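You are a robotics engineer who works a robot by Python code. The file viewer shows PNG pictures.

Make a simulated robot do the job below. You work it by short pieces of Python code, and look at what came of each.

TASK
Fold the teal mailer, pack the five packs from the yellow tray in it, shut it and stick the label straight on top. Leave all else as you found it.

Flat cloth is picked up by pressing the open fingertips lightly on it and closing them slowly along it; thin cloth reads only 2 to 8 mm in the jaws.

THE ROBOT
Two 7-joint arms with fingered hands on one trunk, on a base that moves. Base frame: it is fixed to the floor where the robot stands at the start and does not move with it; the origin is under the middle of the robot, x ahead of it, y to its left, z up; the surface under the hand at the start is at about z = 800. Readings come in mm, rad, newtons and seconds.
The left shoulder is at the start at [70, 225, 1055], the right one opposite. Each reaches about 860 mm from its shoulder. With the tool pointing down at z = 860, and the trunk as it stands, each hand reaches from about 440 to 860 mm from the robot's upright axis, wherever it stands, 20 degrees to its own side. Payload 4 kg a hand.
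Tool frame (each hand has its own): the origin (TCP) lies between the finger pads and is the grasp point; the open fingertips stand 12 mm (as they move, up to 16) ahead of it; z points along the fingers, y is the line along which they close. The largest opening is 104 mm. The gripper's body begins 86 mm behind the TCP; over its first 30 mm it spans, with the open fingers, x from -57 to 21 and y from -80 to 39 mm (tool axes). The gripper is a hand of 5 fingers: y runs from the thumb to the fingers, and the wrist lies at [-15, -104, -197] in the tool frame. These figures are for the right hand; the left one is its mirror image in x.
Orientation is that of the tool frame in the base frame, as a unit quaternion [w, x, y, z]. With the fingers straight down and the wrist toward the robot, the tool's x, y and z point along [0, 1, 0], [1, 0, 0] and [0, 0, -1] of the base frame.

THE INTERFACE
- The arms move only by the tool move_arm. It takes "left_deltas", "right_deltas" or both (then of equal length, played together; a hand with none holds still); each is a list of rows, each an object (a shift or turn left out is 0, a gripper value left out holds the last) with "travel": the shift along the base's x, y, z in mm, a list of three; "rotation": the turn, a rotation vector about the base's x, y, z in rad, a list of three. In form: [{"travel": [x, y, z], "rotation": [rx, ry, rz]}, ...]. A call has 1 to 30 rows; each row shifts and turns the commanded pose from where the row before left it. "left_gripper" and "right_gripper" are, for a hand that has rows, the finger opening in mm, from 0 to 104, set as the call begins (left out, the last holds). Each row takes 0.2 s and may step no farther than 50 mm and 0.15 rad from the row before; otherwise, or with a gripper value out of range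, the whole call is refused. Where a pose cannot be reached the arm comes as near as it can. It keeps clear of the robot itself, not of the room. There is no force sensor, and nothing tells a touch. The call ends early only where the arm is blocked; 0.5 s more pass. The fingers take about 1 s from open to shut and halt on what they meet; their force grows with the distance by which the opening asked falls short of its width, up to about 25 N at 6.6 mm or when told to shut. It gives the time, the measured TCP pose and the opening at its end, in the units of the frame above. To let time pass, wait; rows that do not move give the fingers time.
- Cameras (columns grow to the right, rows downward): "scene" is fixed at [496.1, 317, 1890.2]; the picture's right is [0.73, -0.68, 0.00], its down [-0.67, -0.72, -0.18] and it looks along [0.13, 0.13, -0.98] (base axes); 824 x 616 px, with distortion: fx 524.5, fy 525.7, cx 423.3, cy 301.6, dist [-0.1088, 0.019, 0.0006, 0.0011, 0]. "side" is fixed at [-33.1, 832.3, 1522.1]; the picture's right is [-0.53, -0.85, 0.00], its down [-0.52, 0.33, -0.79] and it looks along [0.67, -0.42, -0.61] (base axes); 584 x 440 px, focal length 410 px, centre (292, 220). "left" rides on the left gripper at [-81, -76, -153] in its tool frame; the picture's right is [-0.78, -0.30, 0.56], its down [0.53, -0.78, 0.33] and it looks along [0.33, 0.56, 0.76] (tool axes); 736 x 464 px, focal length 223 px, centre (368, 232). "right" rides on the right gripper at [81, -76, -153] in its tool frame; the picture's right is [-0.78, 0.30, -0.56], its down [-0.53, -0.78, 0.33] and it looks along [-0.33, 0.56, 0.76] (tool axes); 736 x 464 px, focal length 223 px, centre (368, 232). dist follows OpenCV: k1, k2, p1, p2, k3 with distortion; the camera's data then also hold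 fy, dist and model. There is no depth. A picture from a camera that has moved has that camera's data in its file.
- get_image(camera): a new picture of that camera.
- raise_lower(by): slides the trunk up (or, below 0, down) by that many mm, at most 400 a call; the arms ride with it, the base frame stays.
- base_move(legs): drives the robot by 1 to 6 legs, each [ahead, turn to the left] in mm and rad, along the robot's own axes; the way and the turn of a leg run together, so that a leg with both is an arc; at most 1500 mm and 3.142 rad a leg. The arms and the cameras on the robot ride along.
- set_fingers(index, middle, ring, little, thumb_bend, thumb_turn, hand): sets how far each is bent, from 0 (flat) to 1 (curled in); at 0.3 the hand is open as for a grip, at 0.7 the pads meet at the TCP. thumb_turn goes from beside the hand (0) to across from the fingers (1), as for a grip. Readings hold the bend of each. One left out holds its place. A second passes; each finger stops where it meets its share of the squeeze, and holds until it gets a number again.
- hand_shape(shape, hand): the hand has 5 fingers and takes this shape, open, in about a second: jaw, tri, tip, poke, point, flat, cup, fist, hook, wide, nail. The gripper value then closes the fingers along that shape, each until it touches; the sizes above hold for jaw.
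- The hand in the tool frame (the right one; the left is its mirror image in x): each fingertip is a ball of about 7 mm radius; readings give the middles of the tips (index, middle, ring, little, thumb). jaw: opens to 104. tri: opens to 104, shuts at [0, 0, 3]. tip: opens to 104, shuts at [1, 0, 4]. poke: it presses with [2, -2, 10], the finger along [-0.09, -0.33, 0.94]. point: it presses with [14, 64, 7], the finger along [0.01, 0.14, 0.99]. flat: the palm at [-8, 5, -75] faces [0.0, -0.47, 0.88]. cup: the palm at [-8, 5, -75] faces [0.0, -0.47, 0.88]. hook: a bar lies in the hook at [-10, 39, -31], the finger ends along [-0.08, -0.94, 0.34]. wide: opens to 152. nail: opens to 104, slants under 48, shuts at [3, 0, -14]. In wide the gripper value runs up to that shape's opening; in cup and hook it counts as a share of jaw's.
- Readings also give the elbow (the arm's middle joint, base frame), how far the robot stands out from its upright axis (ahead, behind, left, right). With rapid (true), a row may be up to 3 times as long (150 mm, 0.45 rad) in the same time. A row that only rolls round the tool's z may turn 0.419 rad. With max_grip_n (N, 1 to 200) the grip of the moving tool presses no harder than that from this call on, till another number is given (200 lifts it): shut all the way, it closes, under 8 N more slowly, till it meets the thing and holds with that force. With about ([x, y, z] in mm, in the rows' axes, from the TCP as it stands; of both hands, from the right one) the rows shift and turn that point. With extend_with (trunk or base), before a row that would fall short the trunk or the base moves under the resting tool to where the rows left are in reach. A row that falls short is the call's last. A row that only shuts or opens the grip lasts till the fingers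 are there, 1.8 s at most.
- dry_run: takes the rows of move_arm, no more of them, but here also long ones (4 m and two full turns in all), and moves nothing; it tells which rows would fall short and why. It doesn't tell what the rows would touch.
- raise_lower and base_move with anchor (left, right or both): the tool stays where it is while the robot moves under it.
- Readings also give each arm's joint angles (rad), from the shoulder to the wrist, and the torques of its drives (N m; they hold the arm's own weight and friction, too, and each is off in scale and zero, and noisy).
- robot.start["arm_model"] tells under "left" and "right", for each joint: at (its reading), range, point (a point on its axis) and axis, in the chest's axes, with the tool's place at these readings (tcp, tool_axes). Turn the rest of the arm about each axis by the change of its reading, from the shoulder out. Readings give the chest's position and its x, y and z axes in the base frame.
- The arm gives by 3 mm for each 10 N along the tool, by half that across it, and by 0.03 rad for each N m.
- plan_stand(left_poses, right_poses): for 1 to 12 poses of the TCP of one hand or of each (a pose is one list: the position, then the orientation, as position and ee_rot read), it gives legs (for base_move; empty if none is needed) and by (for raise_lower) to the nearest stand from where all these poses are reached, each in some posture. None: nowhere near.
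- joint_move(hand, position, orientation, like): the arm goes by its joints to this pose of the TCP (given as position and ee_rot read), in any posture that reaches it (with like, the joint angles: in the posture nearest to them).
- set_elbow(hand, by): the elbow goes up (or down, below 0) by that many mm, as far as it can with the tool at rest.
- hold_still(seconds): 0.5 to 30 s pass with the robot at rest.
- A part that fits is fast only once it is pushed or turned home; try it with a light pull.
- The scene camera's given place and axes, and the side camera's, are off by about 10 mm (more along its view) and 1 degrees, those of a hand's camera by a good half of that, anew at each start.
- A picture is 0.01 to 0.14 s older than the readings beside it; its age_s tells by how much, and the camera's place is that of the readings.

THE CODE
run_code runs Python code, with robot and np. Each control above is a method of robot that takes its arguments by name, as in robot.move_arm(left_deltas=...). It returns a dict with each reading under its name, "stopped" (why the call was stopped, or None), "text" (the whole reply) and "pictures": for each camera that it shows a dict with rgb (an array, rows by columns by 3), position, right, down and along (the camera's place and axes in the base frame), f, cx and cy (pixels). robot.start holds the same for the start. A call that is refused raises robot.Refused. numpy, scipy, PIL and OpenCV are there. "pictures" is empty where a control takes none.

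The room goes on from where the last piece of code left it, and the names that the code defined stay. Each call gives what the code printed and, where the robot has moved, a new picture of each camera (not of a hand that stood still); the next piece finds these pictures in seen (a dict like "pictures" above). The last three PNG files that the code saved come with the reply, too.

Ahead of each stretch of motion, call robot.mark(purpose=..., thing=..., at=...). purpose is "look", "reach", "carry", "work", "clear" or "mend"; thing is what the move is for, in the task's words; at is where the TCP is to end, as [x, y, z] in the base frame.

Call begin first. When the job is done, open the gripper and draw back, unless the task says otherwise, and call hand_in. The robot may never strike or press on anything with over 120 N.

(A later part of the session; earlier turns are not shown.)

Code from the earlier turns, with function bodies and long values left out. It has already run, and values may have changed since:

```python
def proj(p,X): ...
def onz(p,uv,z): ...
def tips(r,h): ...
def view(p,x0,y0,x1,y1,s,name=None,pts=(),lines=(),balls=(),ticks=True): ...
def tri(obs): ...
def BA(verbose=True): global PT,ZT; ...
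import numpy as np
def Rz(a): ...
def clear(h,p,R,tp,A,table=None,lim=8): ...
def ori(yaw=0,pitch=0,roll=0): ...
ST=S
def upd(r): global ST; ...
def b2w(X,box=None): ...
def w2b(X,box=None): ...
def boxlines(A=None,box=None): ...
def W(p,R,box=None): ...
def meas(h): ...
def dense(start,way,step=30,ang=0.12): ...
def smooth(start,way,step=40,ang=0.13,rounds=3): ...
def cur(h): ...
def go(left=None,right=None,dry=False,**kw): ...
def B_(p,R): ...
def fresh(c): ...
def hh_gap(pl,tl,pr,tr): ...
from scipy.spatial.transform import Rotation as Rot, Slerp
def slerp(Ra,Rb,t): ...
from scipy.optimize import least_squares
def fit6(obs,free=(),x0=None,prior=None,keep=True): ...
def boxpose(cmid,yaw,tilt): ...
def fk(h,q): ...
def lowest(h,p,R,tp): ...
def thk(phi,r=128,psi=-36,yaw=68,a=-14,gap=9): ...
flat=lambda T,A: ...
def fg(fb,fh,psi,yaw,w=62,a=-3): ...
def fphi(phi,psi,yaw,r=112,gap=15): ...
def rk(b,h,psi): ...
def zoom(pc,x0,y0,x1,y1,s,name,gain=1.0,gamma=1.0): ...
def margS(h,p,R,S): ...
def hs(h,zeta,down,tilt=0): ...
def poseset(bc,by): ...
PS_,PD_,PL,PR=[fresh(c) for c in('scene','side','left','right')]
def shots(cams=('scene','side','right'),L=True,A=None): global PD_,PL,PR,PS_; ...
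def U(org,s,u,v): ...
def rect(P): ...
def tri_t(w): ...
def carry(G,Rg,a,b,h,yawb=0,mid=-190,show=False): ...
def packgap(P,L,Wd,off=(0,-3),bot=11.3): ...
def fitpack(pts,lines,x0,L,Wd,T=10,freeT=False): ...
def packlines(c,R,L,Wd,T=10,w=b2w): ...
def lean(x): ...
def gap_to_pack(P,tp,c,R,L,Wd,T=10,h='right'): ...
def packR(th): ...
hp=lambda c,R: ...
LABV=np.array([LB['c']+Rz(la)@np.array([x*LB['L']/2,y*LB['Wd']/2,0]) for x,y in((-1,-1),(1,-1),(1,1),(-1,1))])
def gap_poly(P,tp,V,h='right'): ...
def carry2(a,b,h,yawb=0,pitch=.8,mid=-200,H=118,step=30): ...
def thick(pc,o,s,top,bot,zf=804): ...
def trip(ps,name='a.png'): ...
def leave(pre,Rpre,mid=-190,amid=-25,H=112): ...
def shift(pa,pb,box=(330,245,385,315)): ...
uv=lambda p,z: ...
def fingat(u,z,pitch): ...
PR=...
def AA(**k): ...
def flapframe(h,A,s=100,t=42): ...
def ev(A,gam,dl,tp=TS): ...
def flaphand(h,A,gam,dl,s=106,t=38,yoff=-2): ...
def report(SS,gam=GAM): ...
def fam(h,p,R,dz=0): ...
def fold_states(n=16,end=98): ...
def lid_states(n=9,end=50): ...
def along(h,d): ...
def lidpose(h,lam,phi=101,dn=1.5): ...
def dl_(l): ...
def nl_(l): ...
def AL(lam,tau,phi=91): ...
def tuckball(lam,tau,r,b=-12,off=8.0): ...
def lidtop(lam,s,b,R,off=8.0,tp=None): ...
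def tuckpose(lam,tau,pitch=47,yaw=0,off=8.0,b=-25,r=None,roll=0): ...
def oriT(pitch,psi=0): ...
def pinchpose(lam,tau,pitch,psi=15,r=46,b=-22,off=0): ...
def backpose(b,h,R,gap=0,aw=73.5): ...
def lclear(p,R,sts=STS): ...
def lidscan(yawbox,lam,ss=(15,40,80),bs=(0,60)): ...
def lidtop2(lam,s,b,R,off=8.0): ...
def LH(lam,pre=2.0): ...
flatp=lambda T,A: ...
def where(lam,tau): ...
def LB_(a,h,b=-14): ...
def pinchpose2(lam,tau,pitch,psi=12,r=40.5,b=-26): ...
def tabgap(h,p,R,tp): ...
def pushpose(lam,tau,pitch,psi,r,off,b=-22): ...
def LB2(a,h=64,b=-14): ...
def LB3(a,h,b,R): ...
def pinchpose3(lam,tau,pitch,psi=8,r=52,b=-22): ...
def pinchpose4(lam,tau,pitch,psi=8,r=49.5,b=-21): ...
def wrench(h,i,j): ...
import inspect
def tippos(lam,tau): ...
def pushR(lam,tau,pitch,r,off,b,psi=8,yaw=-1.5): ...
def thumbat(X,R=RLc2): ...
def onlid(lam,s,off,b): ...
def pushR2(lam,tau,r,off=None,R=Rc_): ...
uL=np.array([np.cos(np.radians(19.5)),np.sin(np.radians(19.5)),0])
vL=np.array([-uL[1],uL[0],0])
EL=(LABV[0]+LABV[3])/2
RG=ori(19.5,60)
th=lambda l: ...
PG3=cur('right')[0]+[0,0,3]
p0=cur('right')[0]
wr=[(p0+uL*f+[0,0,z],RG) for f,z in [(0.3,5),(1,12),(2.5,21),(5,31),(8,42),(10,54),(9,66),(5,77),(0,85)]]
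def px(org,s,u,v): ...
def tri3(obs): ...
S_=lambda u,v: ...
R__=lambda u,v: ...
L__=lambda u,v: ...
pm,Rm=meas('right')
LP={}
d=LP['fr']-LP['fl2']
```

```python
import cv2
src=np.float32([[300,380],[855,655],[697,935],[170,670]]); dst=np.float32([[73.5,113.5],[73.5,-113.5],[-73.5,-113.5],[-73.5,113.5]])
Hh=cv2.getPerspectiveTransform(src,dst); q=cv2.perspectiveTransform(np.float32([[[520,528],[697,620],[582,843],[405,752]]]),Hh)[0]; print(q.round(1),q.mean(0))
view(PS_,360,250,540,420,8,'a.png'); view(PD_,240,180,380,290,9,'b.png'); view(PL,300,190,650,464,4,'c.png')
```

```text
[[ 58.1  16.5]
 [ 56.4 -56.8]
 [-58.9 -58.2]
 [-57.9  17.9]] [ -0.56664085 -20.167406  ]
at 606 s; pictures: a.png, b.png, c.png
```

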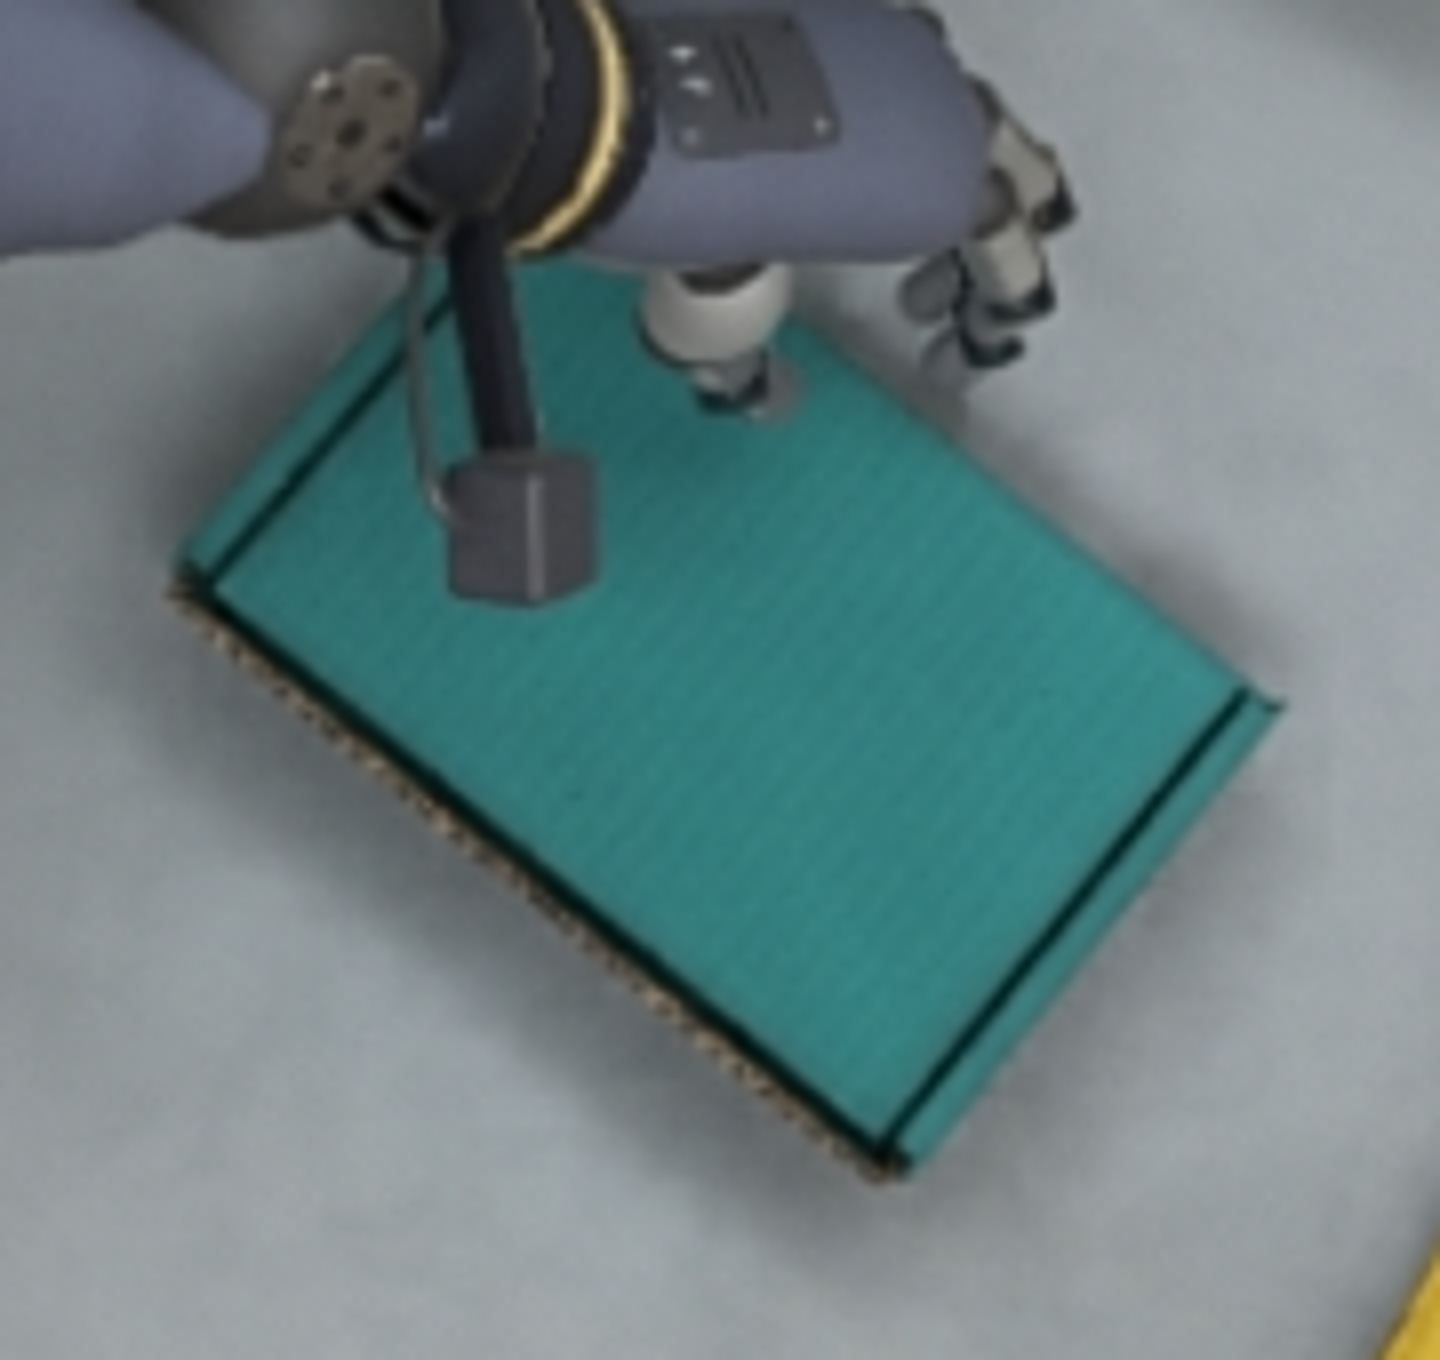

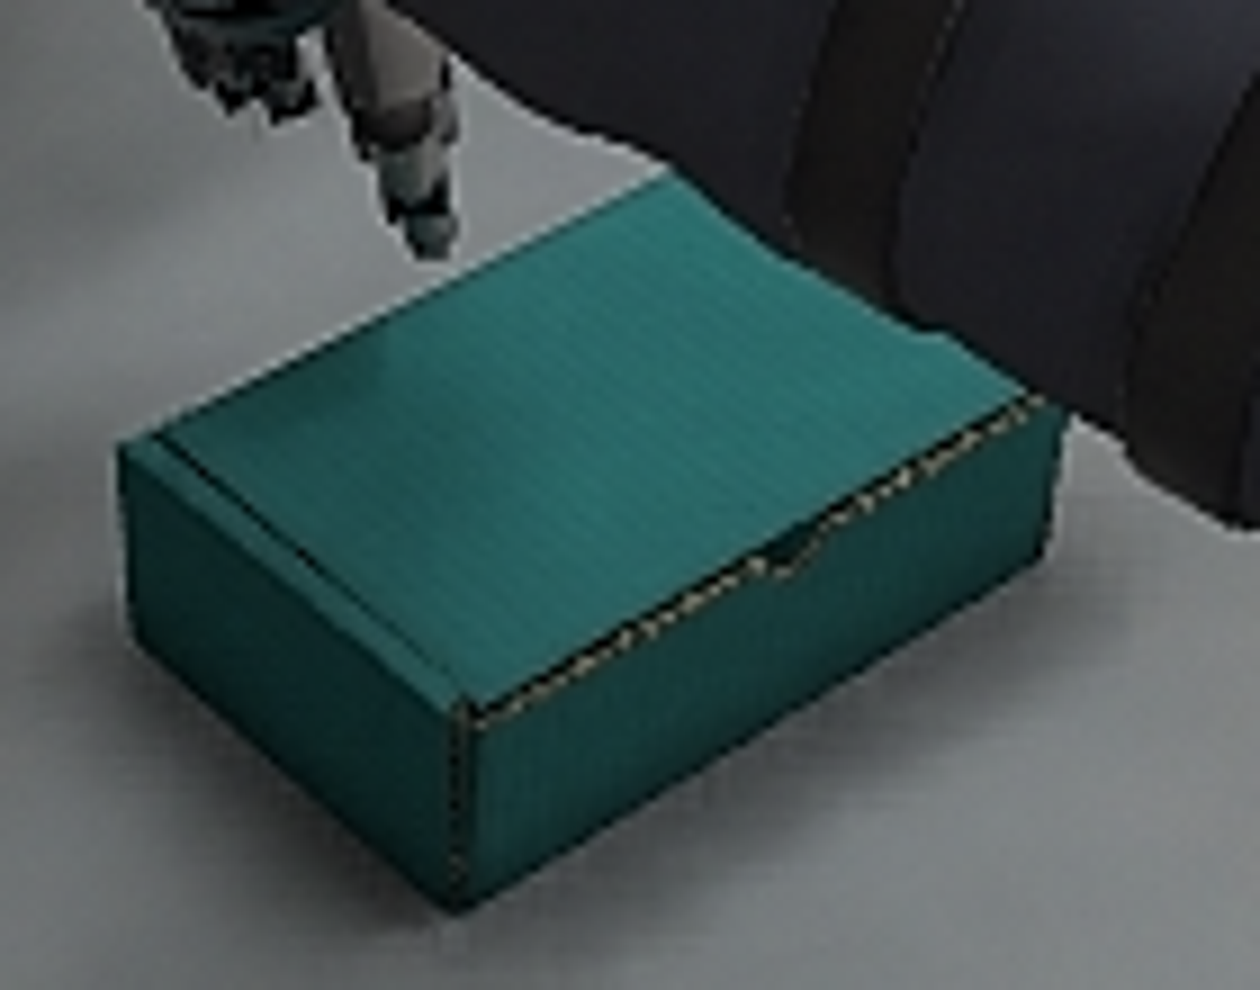

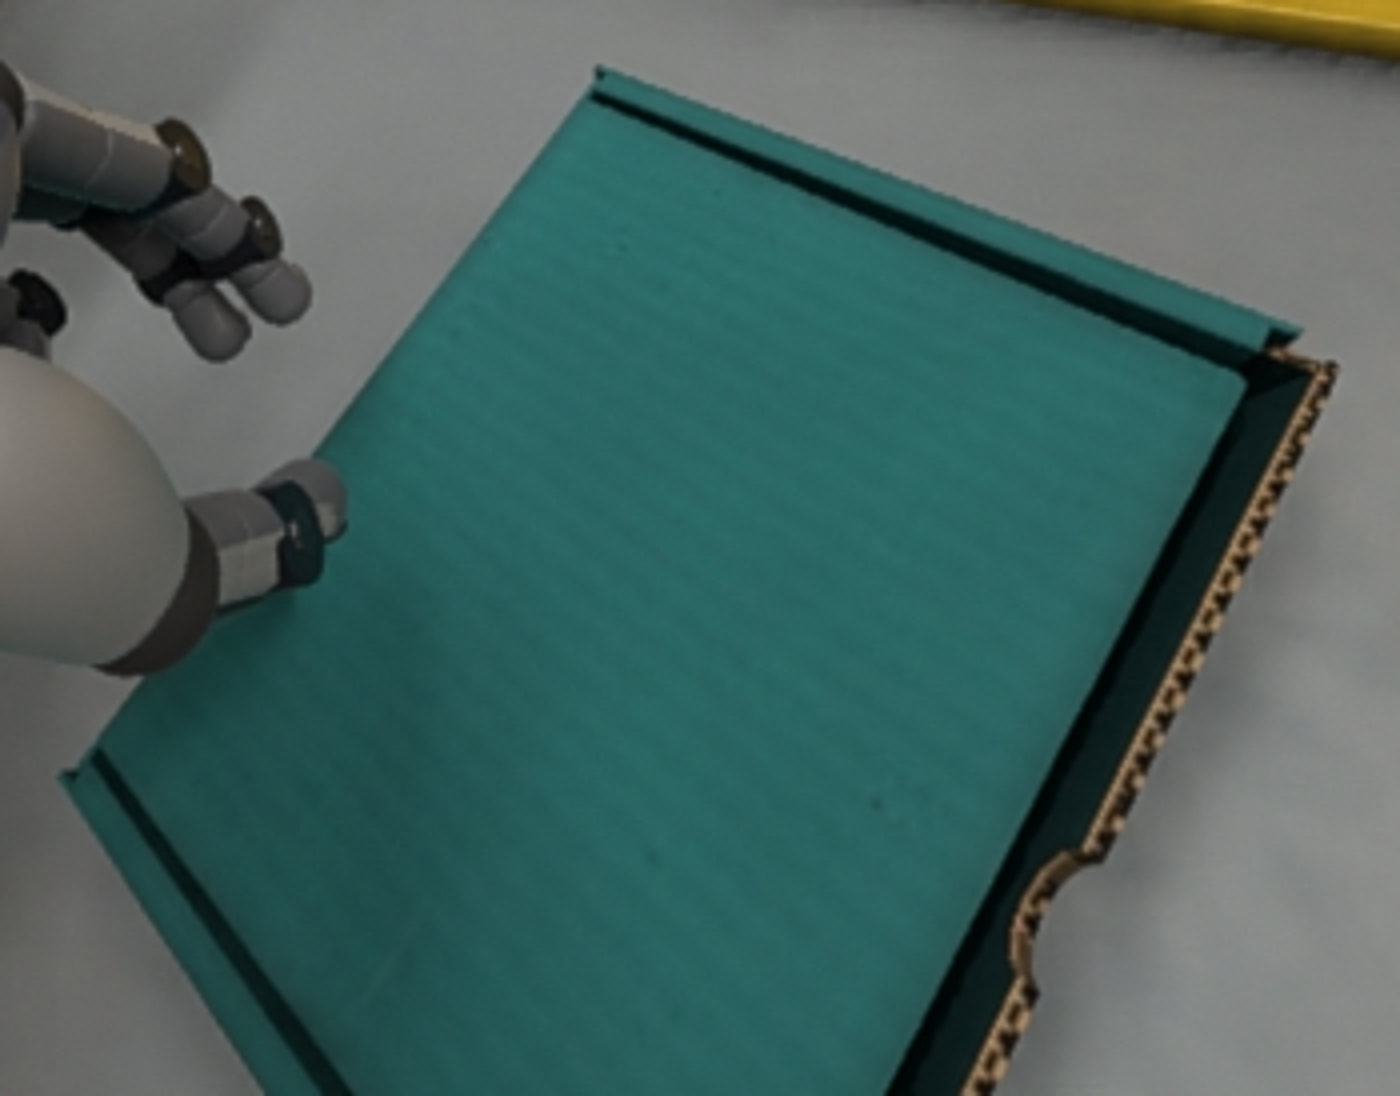

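```python
S_=lambda u,v:(PS_,px((360,250),8,u,v)); D_=lambda u,v:(PD_,px((240,180),9,u,v)); L__=lambda u,v:(PL,px((300,190),4,u,v))
def tri3(obs,x0=None):
    f=lambda X: np.concatenate([np.ravel(proj(pc,X))-uv for pc,uv in obs])
    s=least_squares(f,b2w(np.array([0,0,80.])) if x0 is None else x0); return s.x,np.hypot(*s.fun.reshape(-1,2).T)
for n,o in dict(lidFR=[S_(884,1146),L__(1248,378)],lidBR=[S_(1241,685),L__(590,98)],lidFL=[S_(214,592),D_(476,694)],lidBL=[D_(160,428),L__(103,745)],FR=[S_(886,1180),L__(1330,368)],FL=[S_(174,594),D_(478,722)]).items():
    X,e=tri3(o); print(n,w2b(X).round(1),e.round(1))
for n,(pc,uv) in dict(sFR=S_(884,1146),sBR=S_(1241,685),sFL=S_(214,592),lFR=L__(1248,378),lBR=L__(590,98),lBL=L__(103,745),lF2=L__(884,1095)).items(): print(n,w2b(np.ravel(onz(pc,uv,ZT+75.5))).round(1))
```

```text
lidFR [ -71.6 -104.    67.5] [0.8 0.3]
lidBR [  68.8 -102.4   75.1] [0.3 0.2]
lidFL [-70.3 103.5  76. ] [0.7 0.9]
lidBL [ 67.9 103.4  77.2] [0.3 0.1]
FR [ -78.9 -108.4   74.9] [1.3 0.4]
FL [-77.3 110.1  75.7] [0.3 0.4]
sFR [ -70.8 -104.3   75.5]
sBR [  69.3 -102.2   75.5]
sFL [-71.3 102.6  75.5]
lFR [-70.3 -99.5  75.5]
lBR [  68.5 -102.3   75.5]
lBL [ 68.5 104.   75.5]
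lF2 [-70.5  40.   75.5]
at 606 s; pictures: none, as the robot has not moved
```

```python
pm,Rm=meas('right'); pcm,Rcm=cur('right')
farT=((LP['fl2']+LP['fr'])/2-pm)@Rm; wT=(LP['fl2']-LP['fr'])@Rm; wT/=np.linalg.norm(wT)
R0=ori(0,60); w0=R0@wT; ax=np.cross(w0,[0,1,0]); Rfix=Rot.from_rotvec(ax/np.linalg.norm(ax)*np.arcsin(np.linalg.norm(ax))*0.9).as_matrix(); RP=Rfix@R0
print(w0.round(3),(RP@wT).round(3),(RP@farT).round(1))
ph=np.array([56,-19.5,76+12])-RP@farT; print(ph)
p0b,R0b=B_(pcm,Rcm); print(p0b)
way=[W(np.array([150,-280,175.]),slerp(R0b,RP,0.3)),W(np.array([45,-175,174.]),slerp(R0b,RP,0.65)),W(ph+[3,-55,8],slerp(R0b,RP,0.95)),W(ph,RP)]
pathR=smooth(cur('right'),way,step=28,ang=0.1); 
pathR=pathR[:-1]+dense(pathR[-2],[pathR[-1]],14,0.1); print(len(pathR))
tp0R=np.array(ST['right_fingertips']); tpLm=np.array(ST['left_fingertips'])*[-1,1,1]
for w in pathR: print(B_(*w)[0].round(0),w2b(w[0]+w[1]@farT).round(0),round(hh_gap(meas('left'),tpLm,w,tp0R)))
print(go(right=pathR+dense(pathR[-1],[W(np.array([-40,-19.5,96]),RP)],15,0.1),dry=True))
```

```text
[0.44  0.858 0.266] [0.046 0.999 0.028] [ 66.9   1.9 -73.1]
[-10.94627973 -21.37538487 161.05944304]
[ 223.08571648 -332.71853726  163.51260855]
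16
[ 201. -317.  167.] [ 268. -304.   95.] 243
[ 180. -301.  170.] [ 246. -289.   98.] 230
[ 159. -284.  172.] [ 226. -274.  100.] 219
[ 139. -267.  174.] [ 205. -257.  101.] 210
[ 119. -248.  174.] [ 186. -239.  102.] 191
[ 100. -230.  175.] [ 167. -221.  102.] 174
[  81. -210.  174.] [ 148. -203.  102.] 159
[  63. -190.  174.] [ 130. -183.  101.] 146
[  46. -169.  173.] [ 113. -163.  101.] 136
[  31. -147.  172.] [  98. -142.  100.] 129
[  17. -123.  171.] [  84. -119.   99.] 115
[  5. -99. 170.] [ 72. -96.  97.] 100
[ -4. -74. 168.] [ 63. -72.  95.] 79
[ -9. -48. 165.] [ 58. -46.  92.] 61
[-10. -35. 163.] [ 57. -33.  90.] 54
[-11. -21. 161.] [ 56. -20.  88.] 48
every row is in reach
right fingertips at the last pose, as now bent (base frame): [[603.0, 360.0, 897.0], [604.0, 343.0, 896.0], [541.0, 321.0, 923.0], [537.0, 309.0, 922.0], [596.0, 353.0, 887.0]]
None
at 606 s; pictures: scene, side
```

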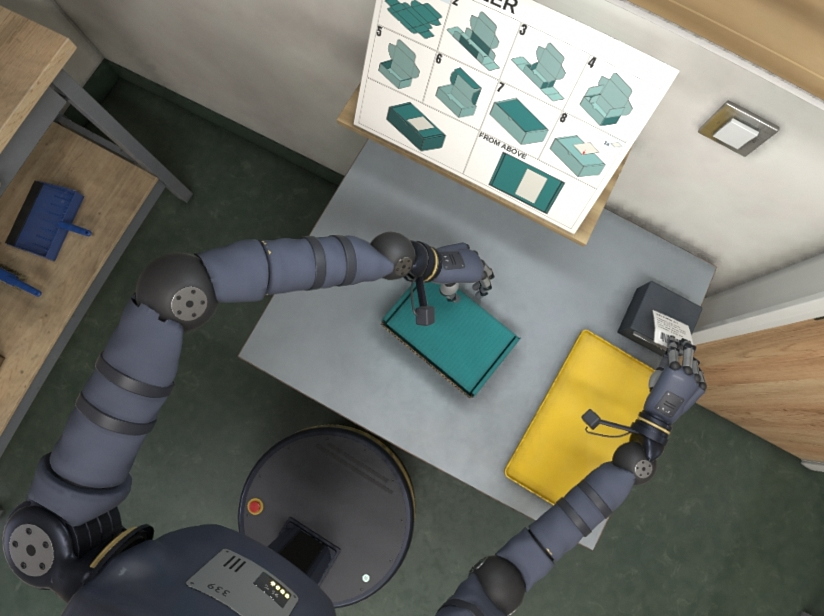

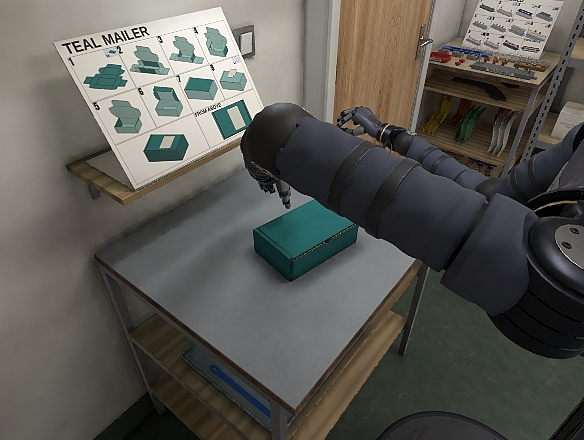

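```python
print(LP); print(pm,Rm.round(3)); print(wT,farT); print(R0.round(3)); print(ori(0,60).round(3)); print(ori(19.5,60).round(3)); print(RP.round(3)); print(R0b.round(3)); print(w0, R0@wT)
print(Rot.from_matrix(RP@R0b.T).as_rotvec(degrees=True))
```

```text
{'fl': array([955.05539926, 133.5545975 , 886.3875416 ]), 'fl2': array([954.09836944, 133.27435478, 887.16349265]), 'fr': array([981.06828155,  65.43145425, 892.65585698]), 'nl': array([877.44429686, 107.23001482, 965.79088624])}
[903.6  76.6 962.1] [[-0.334  0.467  0.819]
 [ 0.943  0.17   0.287]
 [-0.005  0.868 -0.497]]
[ 0.99683758 -0.07944057  0.00201043] [  0.44719495 -28.86829982  94.81257795]
[[ 0.469  0.367  0.803]
 [ 0.819 -0.52  -0.241]
 [ 0.329  0.771 -0.545]]
[[-0.05  -0.484  0.873]
 [ 0.819 -0.52  -0.241]
 [ 0.571  0.704  0.423]]
[[-0.321 -0.283  0.904]
 [ 0.756 -0.652  0.064]
 [ 0.571  0.704  0.423]]
[[ 0.085  0.504  0.859]
 [ 0.992 -0.127 -0.023]
 [ 0.097  0.854 -0.511]]
[[-0.198  0.49   0.849]
 [ 0.98   0.099  0.171]
 [ 0.     0.866 -0.5  ]]
[0.44026991 0.85767912 0.26561048] [0.44026991 0.85767912 0.26561048]
[  5.52926166   1.2084391  -16.23306968]
at 606 s; pictures: none, as the robot has not moved
```

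```python
import types
def gl(f,seen=None):
    seen=set() if seen is None else seen
    def names(c):
        s=set(c.co_names)
        for k in c.co_consts:
            if isinstance(k,types.CodeType): s|=names(k)
        return s
    out=set()
    for n in names(f.__code__):
        if n in globals() and n not in seen:
            seen.add(n); o=globals()[n]
            if isinstance(o,types.FunctionType) and o.__globals__ is globals(): out|=gl(o,seen)
            elif not isinstance(o,(types.ModuleType,type)) and not callable(o): out.add(n)
    return out
for f in [ori,go,meas,cur,W,B_,clear,hh_gap,tabgap,smooth,dense,fit6,proj,onz,fresh,shots,tips,boxlines,tri_t,slerp,upd]: print(f.__name__,gl(f))
R0=np.array([[0,1,0],[1,0,0],[0,0,-1.]]); print(np.abs(ori(19.5,60)-RG).max())
```

```text
ori {'R0'}
go {'CMD', 'T', 'LOG', 'ST', 'robot'}
meas {'ST'}
cur {'CMD', 'ST'}
W {'T', 'BOX'}
B_ {'BOX'}
clear {'MCP', 'L2', 'HB', 'DUST', 'L1', 'T', 'roll', 'BOX', 'TH', 'ST'}
hh_gap {'MCP', 'T', 'L1', 'L2'}
tabgap {'MCP', 'L2', 'ZT', 'tu', 'L1', 'T', 'tv', 'NL'}
smooth {'T', 'r_'}
dense {'T'}
fit6 {'x', 'ANG', 'r_', 'T', 'TH', 'TB'}
proj {'T'}
onz {'c_'}
fresh {'robot', 'CAL'}
shots {'r_', 'DUST', 'PD_', 'T', 'BOX', 'CAL', 'TH', 'PR', 'ANG', 'PL', 'PS_', 'robot'}
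tips {'T'}
boxlines {'T', 'BOX', 'TH', 'ANG', 'r_', 'DUST'}
tri_t {'JS', 'JO'}
slerp set()
upd {'LOG', 'ST'}
0.0
at 606 s; pictures: none, as the robot has not moved
```

```python
RA_=ori(0,60); w0=RA_@wT; ax=np.cross(w0,[0,1,0]); Rfix=Rot.from_rotvec(ax/np.linalg.norm(ax)*np.arcsin(np.linalg.norm(ax))*0.9).as_matrix(); RP=Rfix@RA_
print(w0.round(3),(RP@wT).round(3),(RP@farT).round(1),Rot.from_matrix(Rfix).as_rotvec(degrees=True))
ph=np.array([56,-19.5,76+12])-RP@farT; print(ph)
way=[W(np.array([150,-280,175.]),slerp(R0b,RP,0.3)),W(np.array([45,-175,174.]),slerp(R0b,RP,0.65)),W(ph+[3,-55,8],slerp(R0b,RP,0.95)),W(ph,RP)]
pathR=smooth(cur('right'),way,step=28,ang=0.1); 
pathR=pathR[:-1]+dense(pathR[-2],[pathR[-1]],14,0.1); print(len(pathR))
for w in pathR[::3]+pathR[-1:]: print(B_(*w)[0].round(0),w2b(w[0]+w[1]@farT).round(0),round(hh_gap(meas('left'),tpLm,w,tp0R)))
print(go(right=pathR+dense(pathR[-1],[W(np.array([-40,-19.5,96]),RP)],15,0.1),dry=True))
```

```text
[-0.038  0.997 -0.07 ] [-0.004  1.    -0.007] [ 67.7   2.7 -72.3] [ 3.60326256  0.         -1.96051015]
[-11.72951103 -22.18203289 160.30853125]
16
[ 201. -317.  167.] [ 268. -304.   95.] 243
[ 139. -267.  174.] [ 206. -257.  102.] 213
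[  81. -210.  174.] [ 148. -202.  102.] 165
[  31. -147.  172.] [  98. -141.  100.] 131
[ -5. -75. 167.] [ 63. -72.  95.] 81
[-12. -22. 160.] [ 56. -19.  88.] 50
[-12. -22. 160.] [ 56. -19.  88.] 50
every row is in reach
right fingertips at the last pose, as now bent (base frame): [[602.0, 360.0, 896.0], [604.0, 343.0, 897.0], [542.0, 319.0, 923.0], [539.0, 306.0, 923.0], [596.0, 352.0, 887.0]]
None
at 606 s; pictures: scene, side
```

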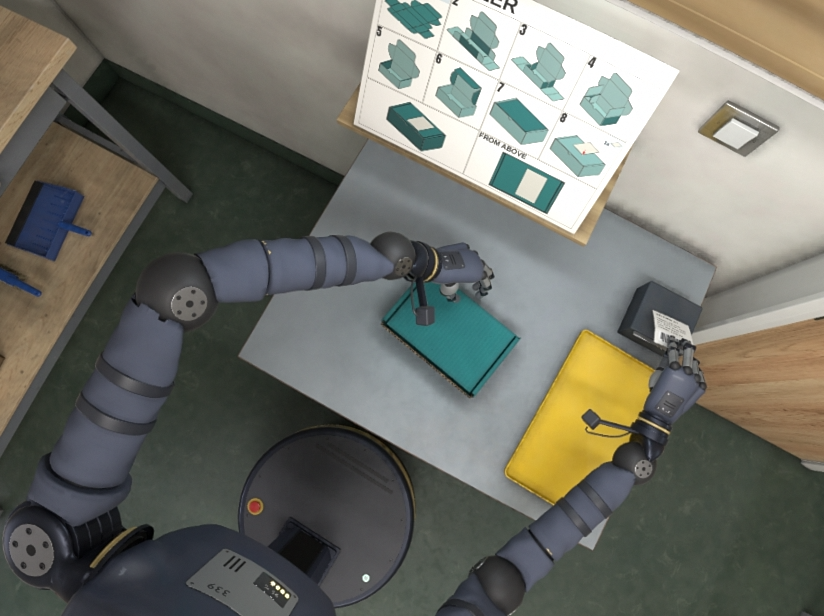

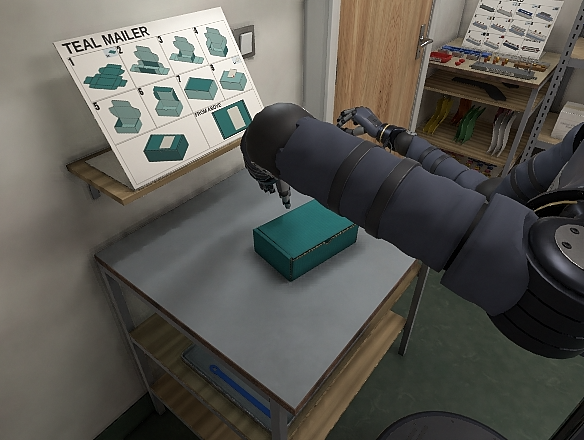

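```python
n=len(pathR); pathR=[(p+[0,0,4*min(1,(i+1)/4)],R) for i,(p,R) in enumerate(pathR)]
robot.mark(purpose='carry',thing='label',at=[float(v) for v in pathR[-1][0]])
r=go(right=pathR)
print(ST['right_fingertips'],B_(*meas('right'))[0])
TGT=b2w(np.array([[56,18.5,75.5],[56,-57.5,75.5],[-58,-57.5,75.5],[-58,18.5,75.5],[56,18.5,75.5]]))
shots(('scene','side','right'),A=AL(90,90)); view(PR,120,150,450,400,4,'c.png',lines=[TGT]); view(PS_,380,260,540,420,8,'a.png',lines=[TGT]); view(PL,300,190,650,464,4,'b.png',lines=[TGT])
```

```text
right off target [-1.5  0.6 -2.4] turn [-0.005 -0.004  0.006] w 0.1
[[7.3, 2.0, 4.2], [-8.7, 4.0, 2.9], [-25.0, -4.0, -66.6], [-36.0, -6.5, -69.9], [0.3, -7.4, 2.2]] [-13.14096491 -21.36153181 161.9       ]
at 610 s; pictures: scene, right, side, c.png, a.png, b.png
```

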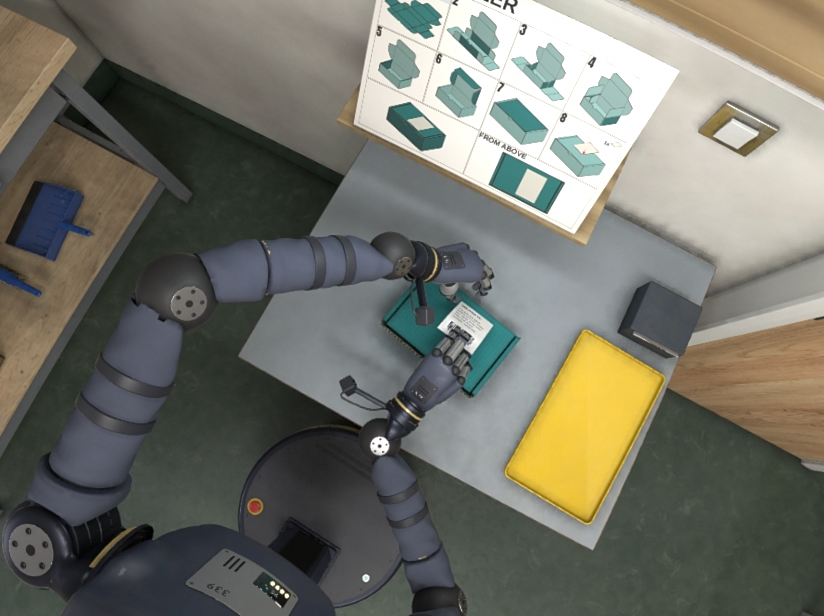

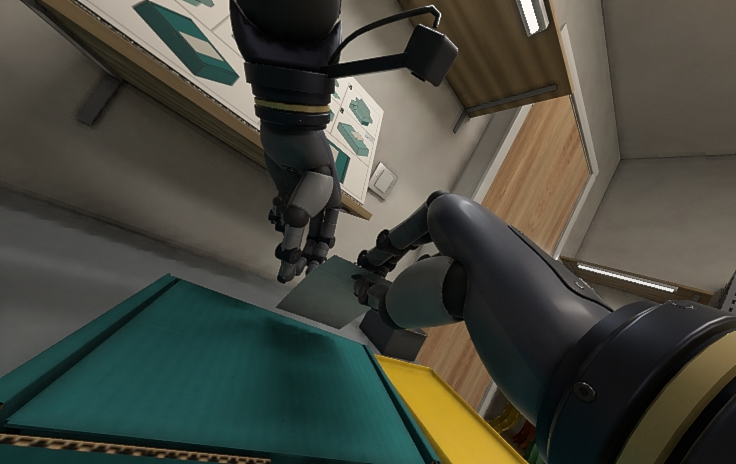

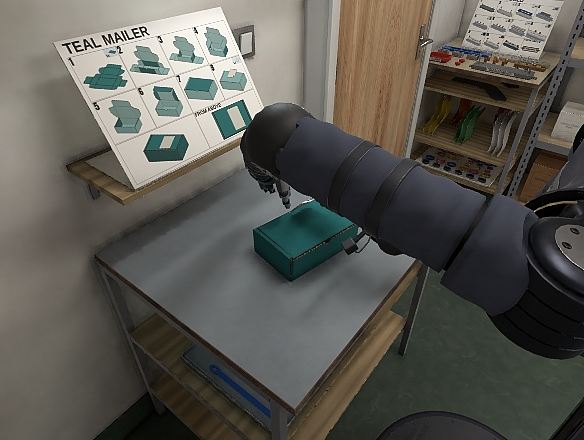

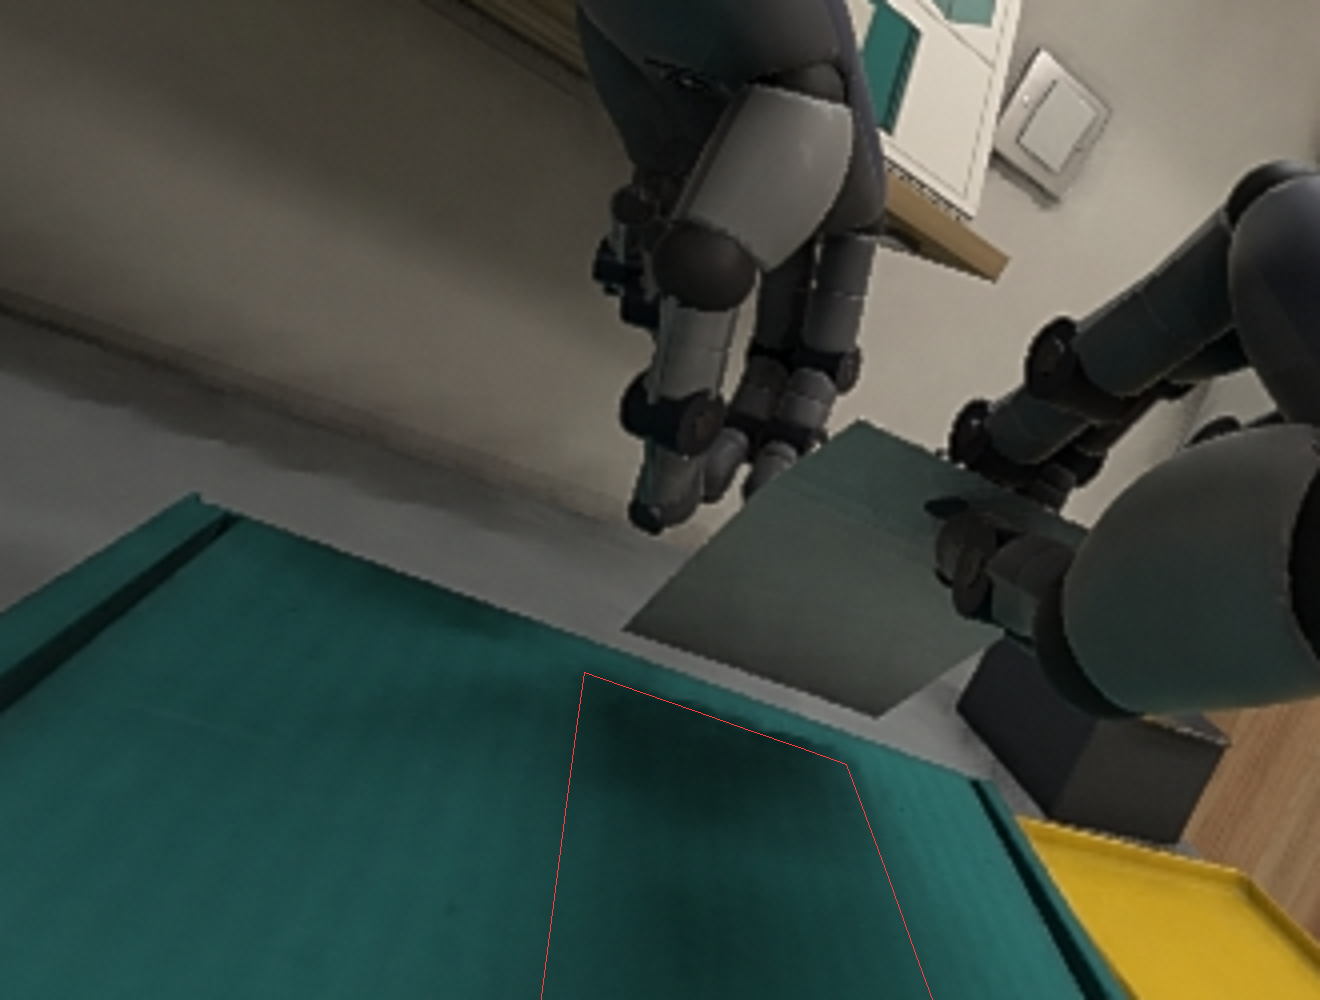

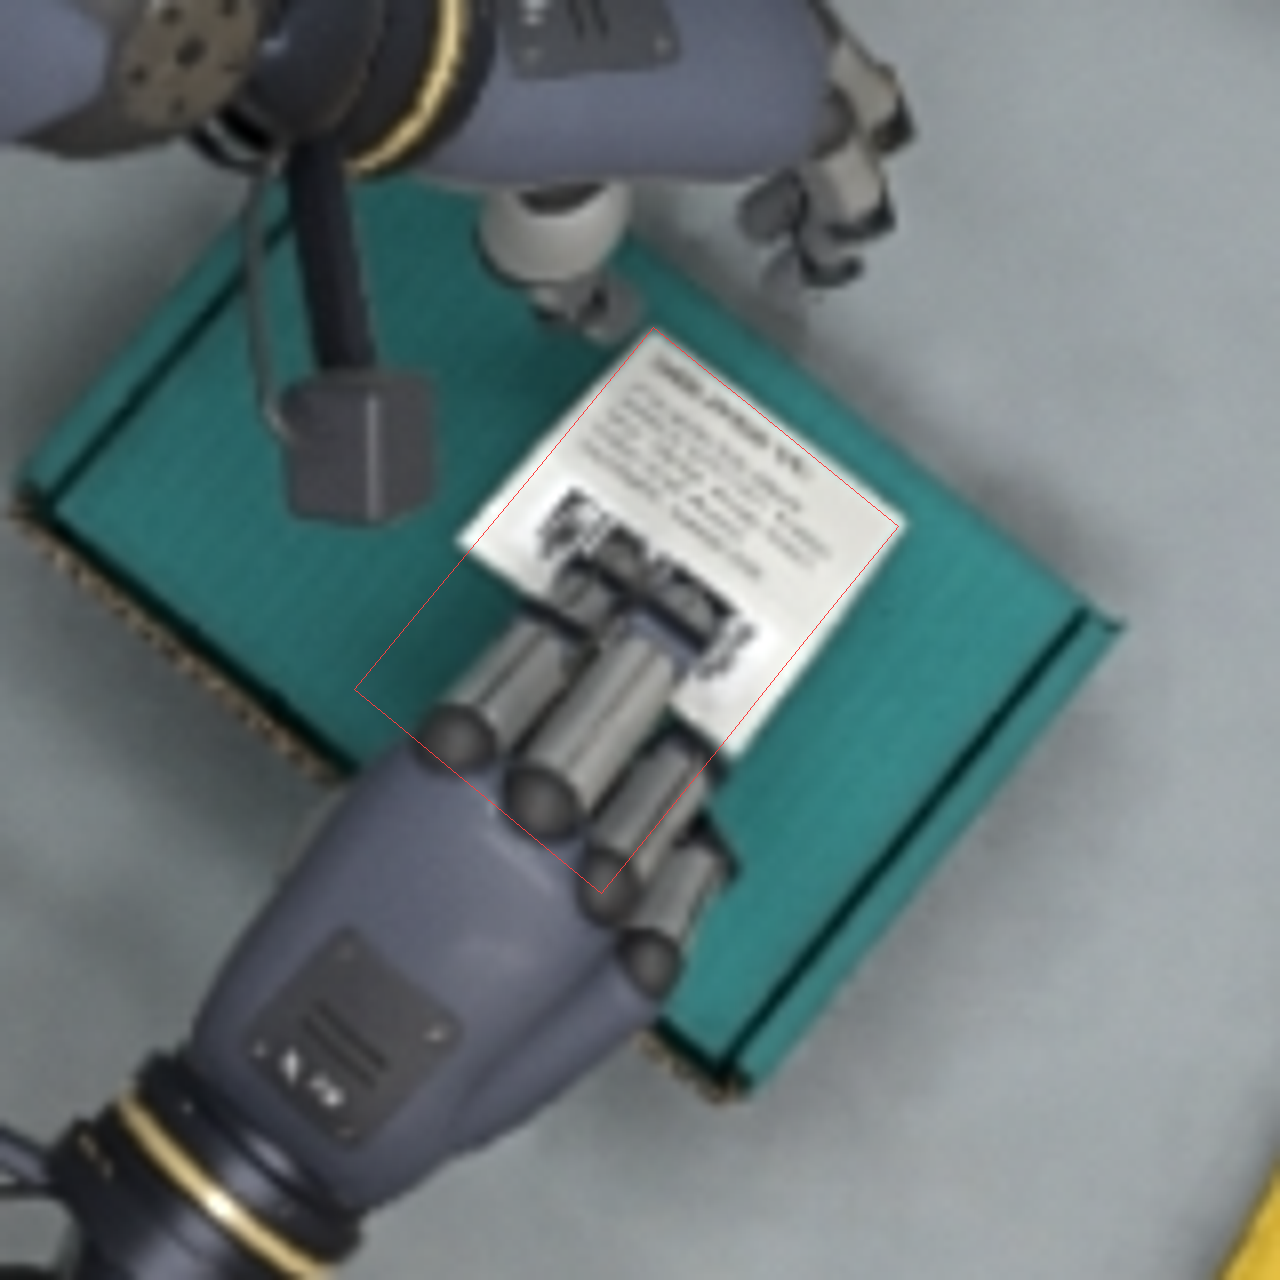

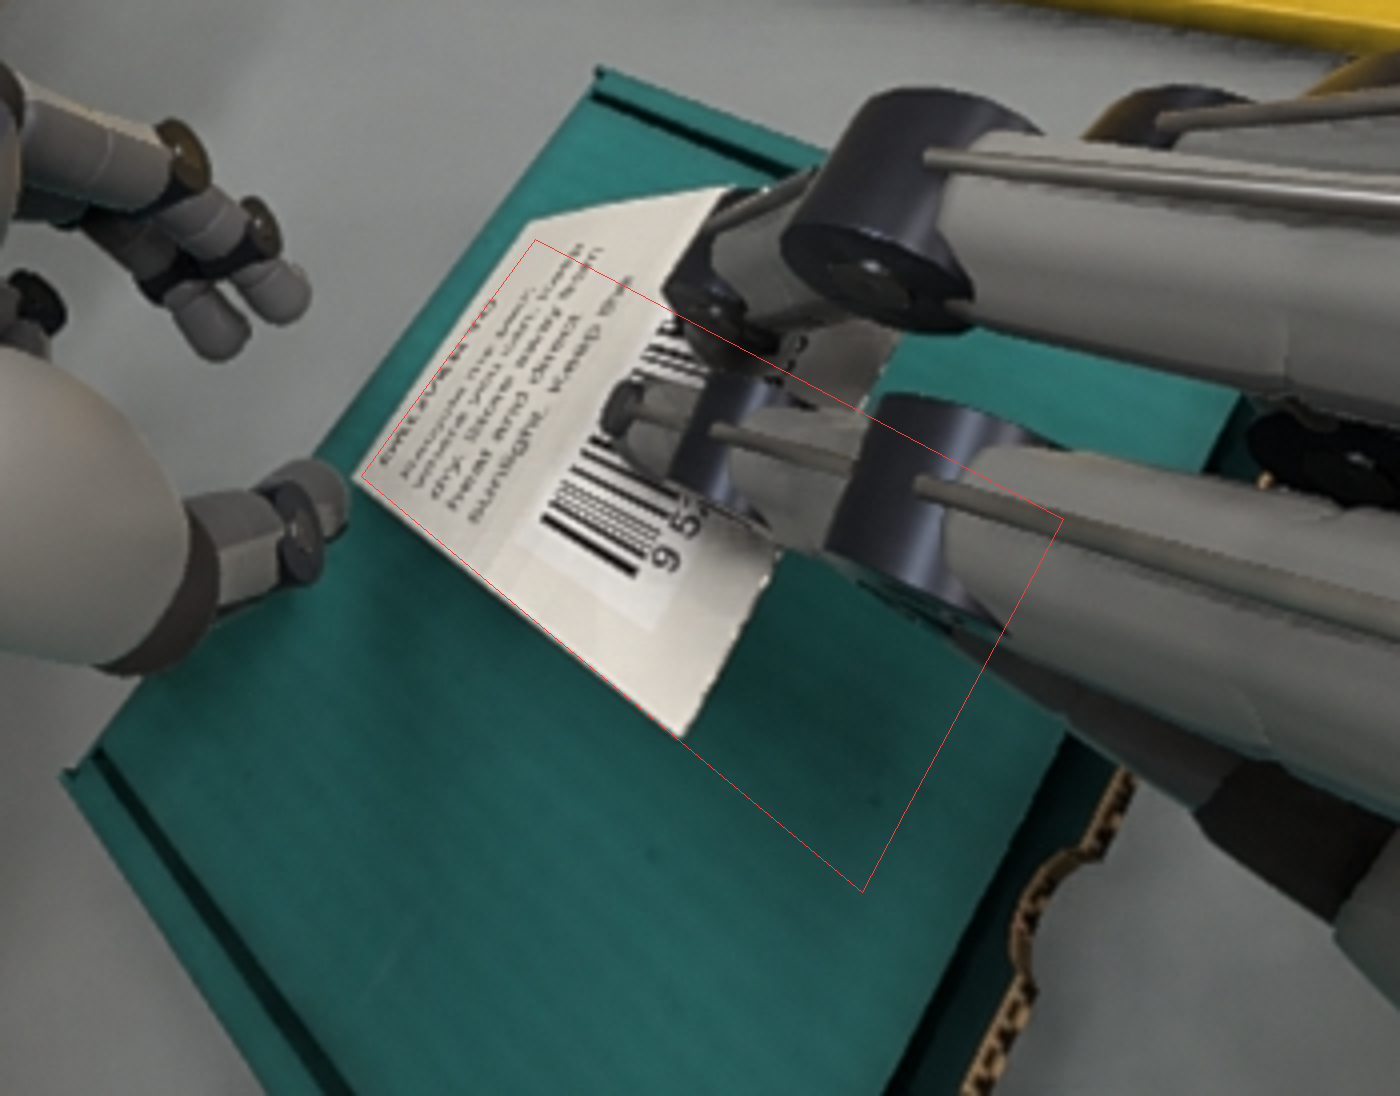

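```python
S_=lambda u,v:(PS_,px((380,260),8,u,v)); R__=lambda u,v:(PR,px((120,150),4,u,v)); L__=lambda u,v:(PL,px((300,190),4,u,v))
Q={}
for n,o in dict(fl=[S_(653,327),R__(623,629),L__(352,477)],fr=[S_(908,521),R__(877,717),L__(528,222)],nl=[S_(456,541),R__(863,419),L__(682,738)]).items():
    X,e=tri3(o,b2w(np.array([20,0,120.]))); Q[n]=w2b(X); print(n,Q[n].round(1),e.round(1))
    for k in range(3):
        X,e=tri3([o[j] for j in range(3) if j!=k],b2w(np.array([20,0,120.]))); print('   ',k,w2b(X).round(1))
for n,o in dict(lidBR=[S_(1081,605),R__(978,783),L__(590,98)],lidBL=[R__(243,516),L__(103,745)]).items():
    X,e=tri3(o); print(n,w2b(X).round(1),e.round(1))
```

```text
fl [52.  18.5 90.8] [0.6 1.7 1.4]
    0 [51.7 18.5 91. ]
    1 [54.4 19.8 85.2]
    2 [52.8 17.2 90.3]
fr [ 54.7 -56.3  91.1] [0.6 0.9 1. ]
    0 [ 54.3 -55.9  91.4]
    1 [ 56.6 -57.   86.3]
    2 [ 55.3 -57.4  91.1]
nl [-27.5  17.3 169.5] [0.4 2.9 1.8]
    0 [-27.6  17.3 169.5]
    1 [-27.3  18.  170.9]
    2 [-27.4  15.6 169.4]
lidBR [  67.1 -102.7   78.2] [0.9 2.1 1.5]
lidBL [ 66.2 101.5  79.4] [1.5 1.4]
at 610 s; pictures: none, as the robot has not moved
```

```python
pcb,Rcb=B_(*cur('right')); pmb=B_(*meas('right'))[0]; dR=pcb-pmb; print(dR)
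RP2=Rz(-1.5)@Rcb; Fe=np.array([55.5,-19.3,77.5])
prof=[(-66.5,78),(-66.5,73),(-68.5,68.5),(-74,62.5),(-80,55),(-85,46.5),(-89,38),(-92,30),(-93.8,24),(-94.4,21.5)]
wr=[W(Fe+[a_,-0.8,h_]+dR,RP2) for a_,h_ in prof]
pLc,RLc2=B_(*cur('left')); dL=pLc-B_(*meas('left'))[0]; tpL=np.array(ST['left_fingertips']); print(dL)
lp=[None]*4+[[45,23,128],[45,16,126],[44,5,121],[43,-7,114],[42,-15,107],[42,-19,103]]
wl=[cur('left') if X is None else W(*thumbat(X,RLc2)) for X in lp]
print([round(hh_gap(a_,tpLm,b_,tp0R)) for a_,b_ in zip(wl,wr)]); print(clear('right',Fe+[-94.4,-0.8,21.5],RP2,tp0R,AL(90,90),None,20))
robot.mark(purpose='carry',thing='label',at=[float(v) for v in wr[-1][0]])
r=go(left=wl,right=wr)
print(ST['right_fingertips'],B_(*meas('right'))[0]); where(90,90)
shots(('scene','side','right'),A=AL(90,90)); view(PR,120,150,450,400,4,'c.png',lines=[TGT]); view(PS_,380,260,540,420,8,'a.png',lines=[TGT]); view(PL,280,170,630,464,4,'b.png',lines=[TGT])
```

```text
[ 1.41145388 -0.82050109  2.40853125]
[ 1.03768678 -2.71576846 -1.31445674]
[48, 49, 51, 54, 58, 59, 59, 59, 60, 60]
[(10.0, 'th', 'lid'), (16.0, 'th', 'tuck'), (18.3, 'f0', 'lid'), (18.3, 'th', 'F'), (19.0, 'f1', 'lid')]
left off target [-0.7  0.9  1.8] turn [ 0.001 -0.001 -0.001] w 24.8
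right off target [-0.7  0.6 -1.7] turn [-0.003 -0.002 -0.001] w 0.1
[[7.3, 2.0, 4.2], [-8.7, 4.0, 2.9], [-25.0, -4.0, -66.6], [-36.0, -6.5, -69.9], [0.3, -7.4, 2.2]] [-38.13071695 -20.22914791  99.7       ]
L [ 72.8 -48.4 106.5] -0.8 33.0
L [ 81.7 -34.3 102. ] -9.7 28.5
L [ 42.4 -20.7 103.4] 29.6 29.9
R [-33.1 -13.2  99.8] -26.3 -34.9
R [-34.2 -29.3 101.2] -27.7 -33.8
R [-39.9 -19.4  92.2] -18.7 -28.1
at 612 s; pictures: scene, right, left, side, c.png, a.png, b.png
```

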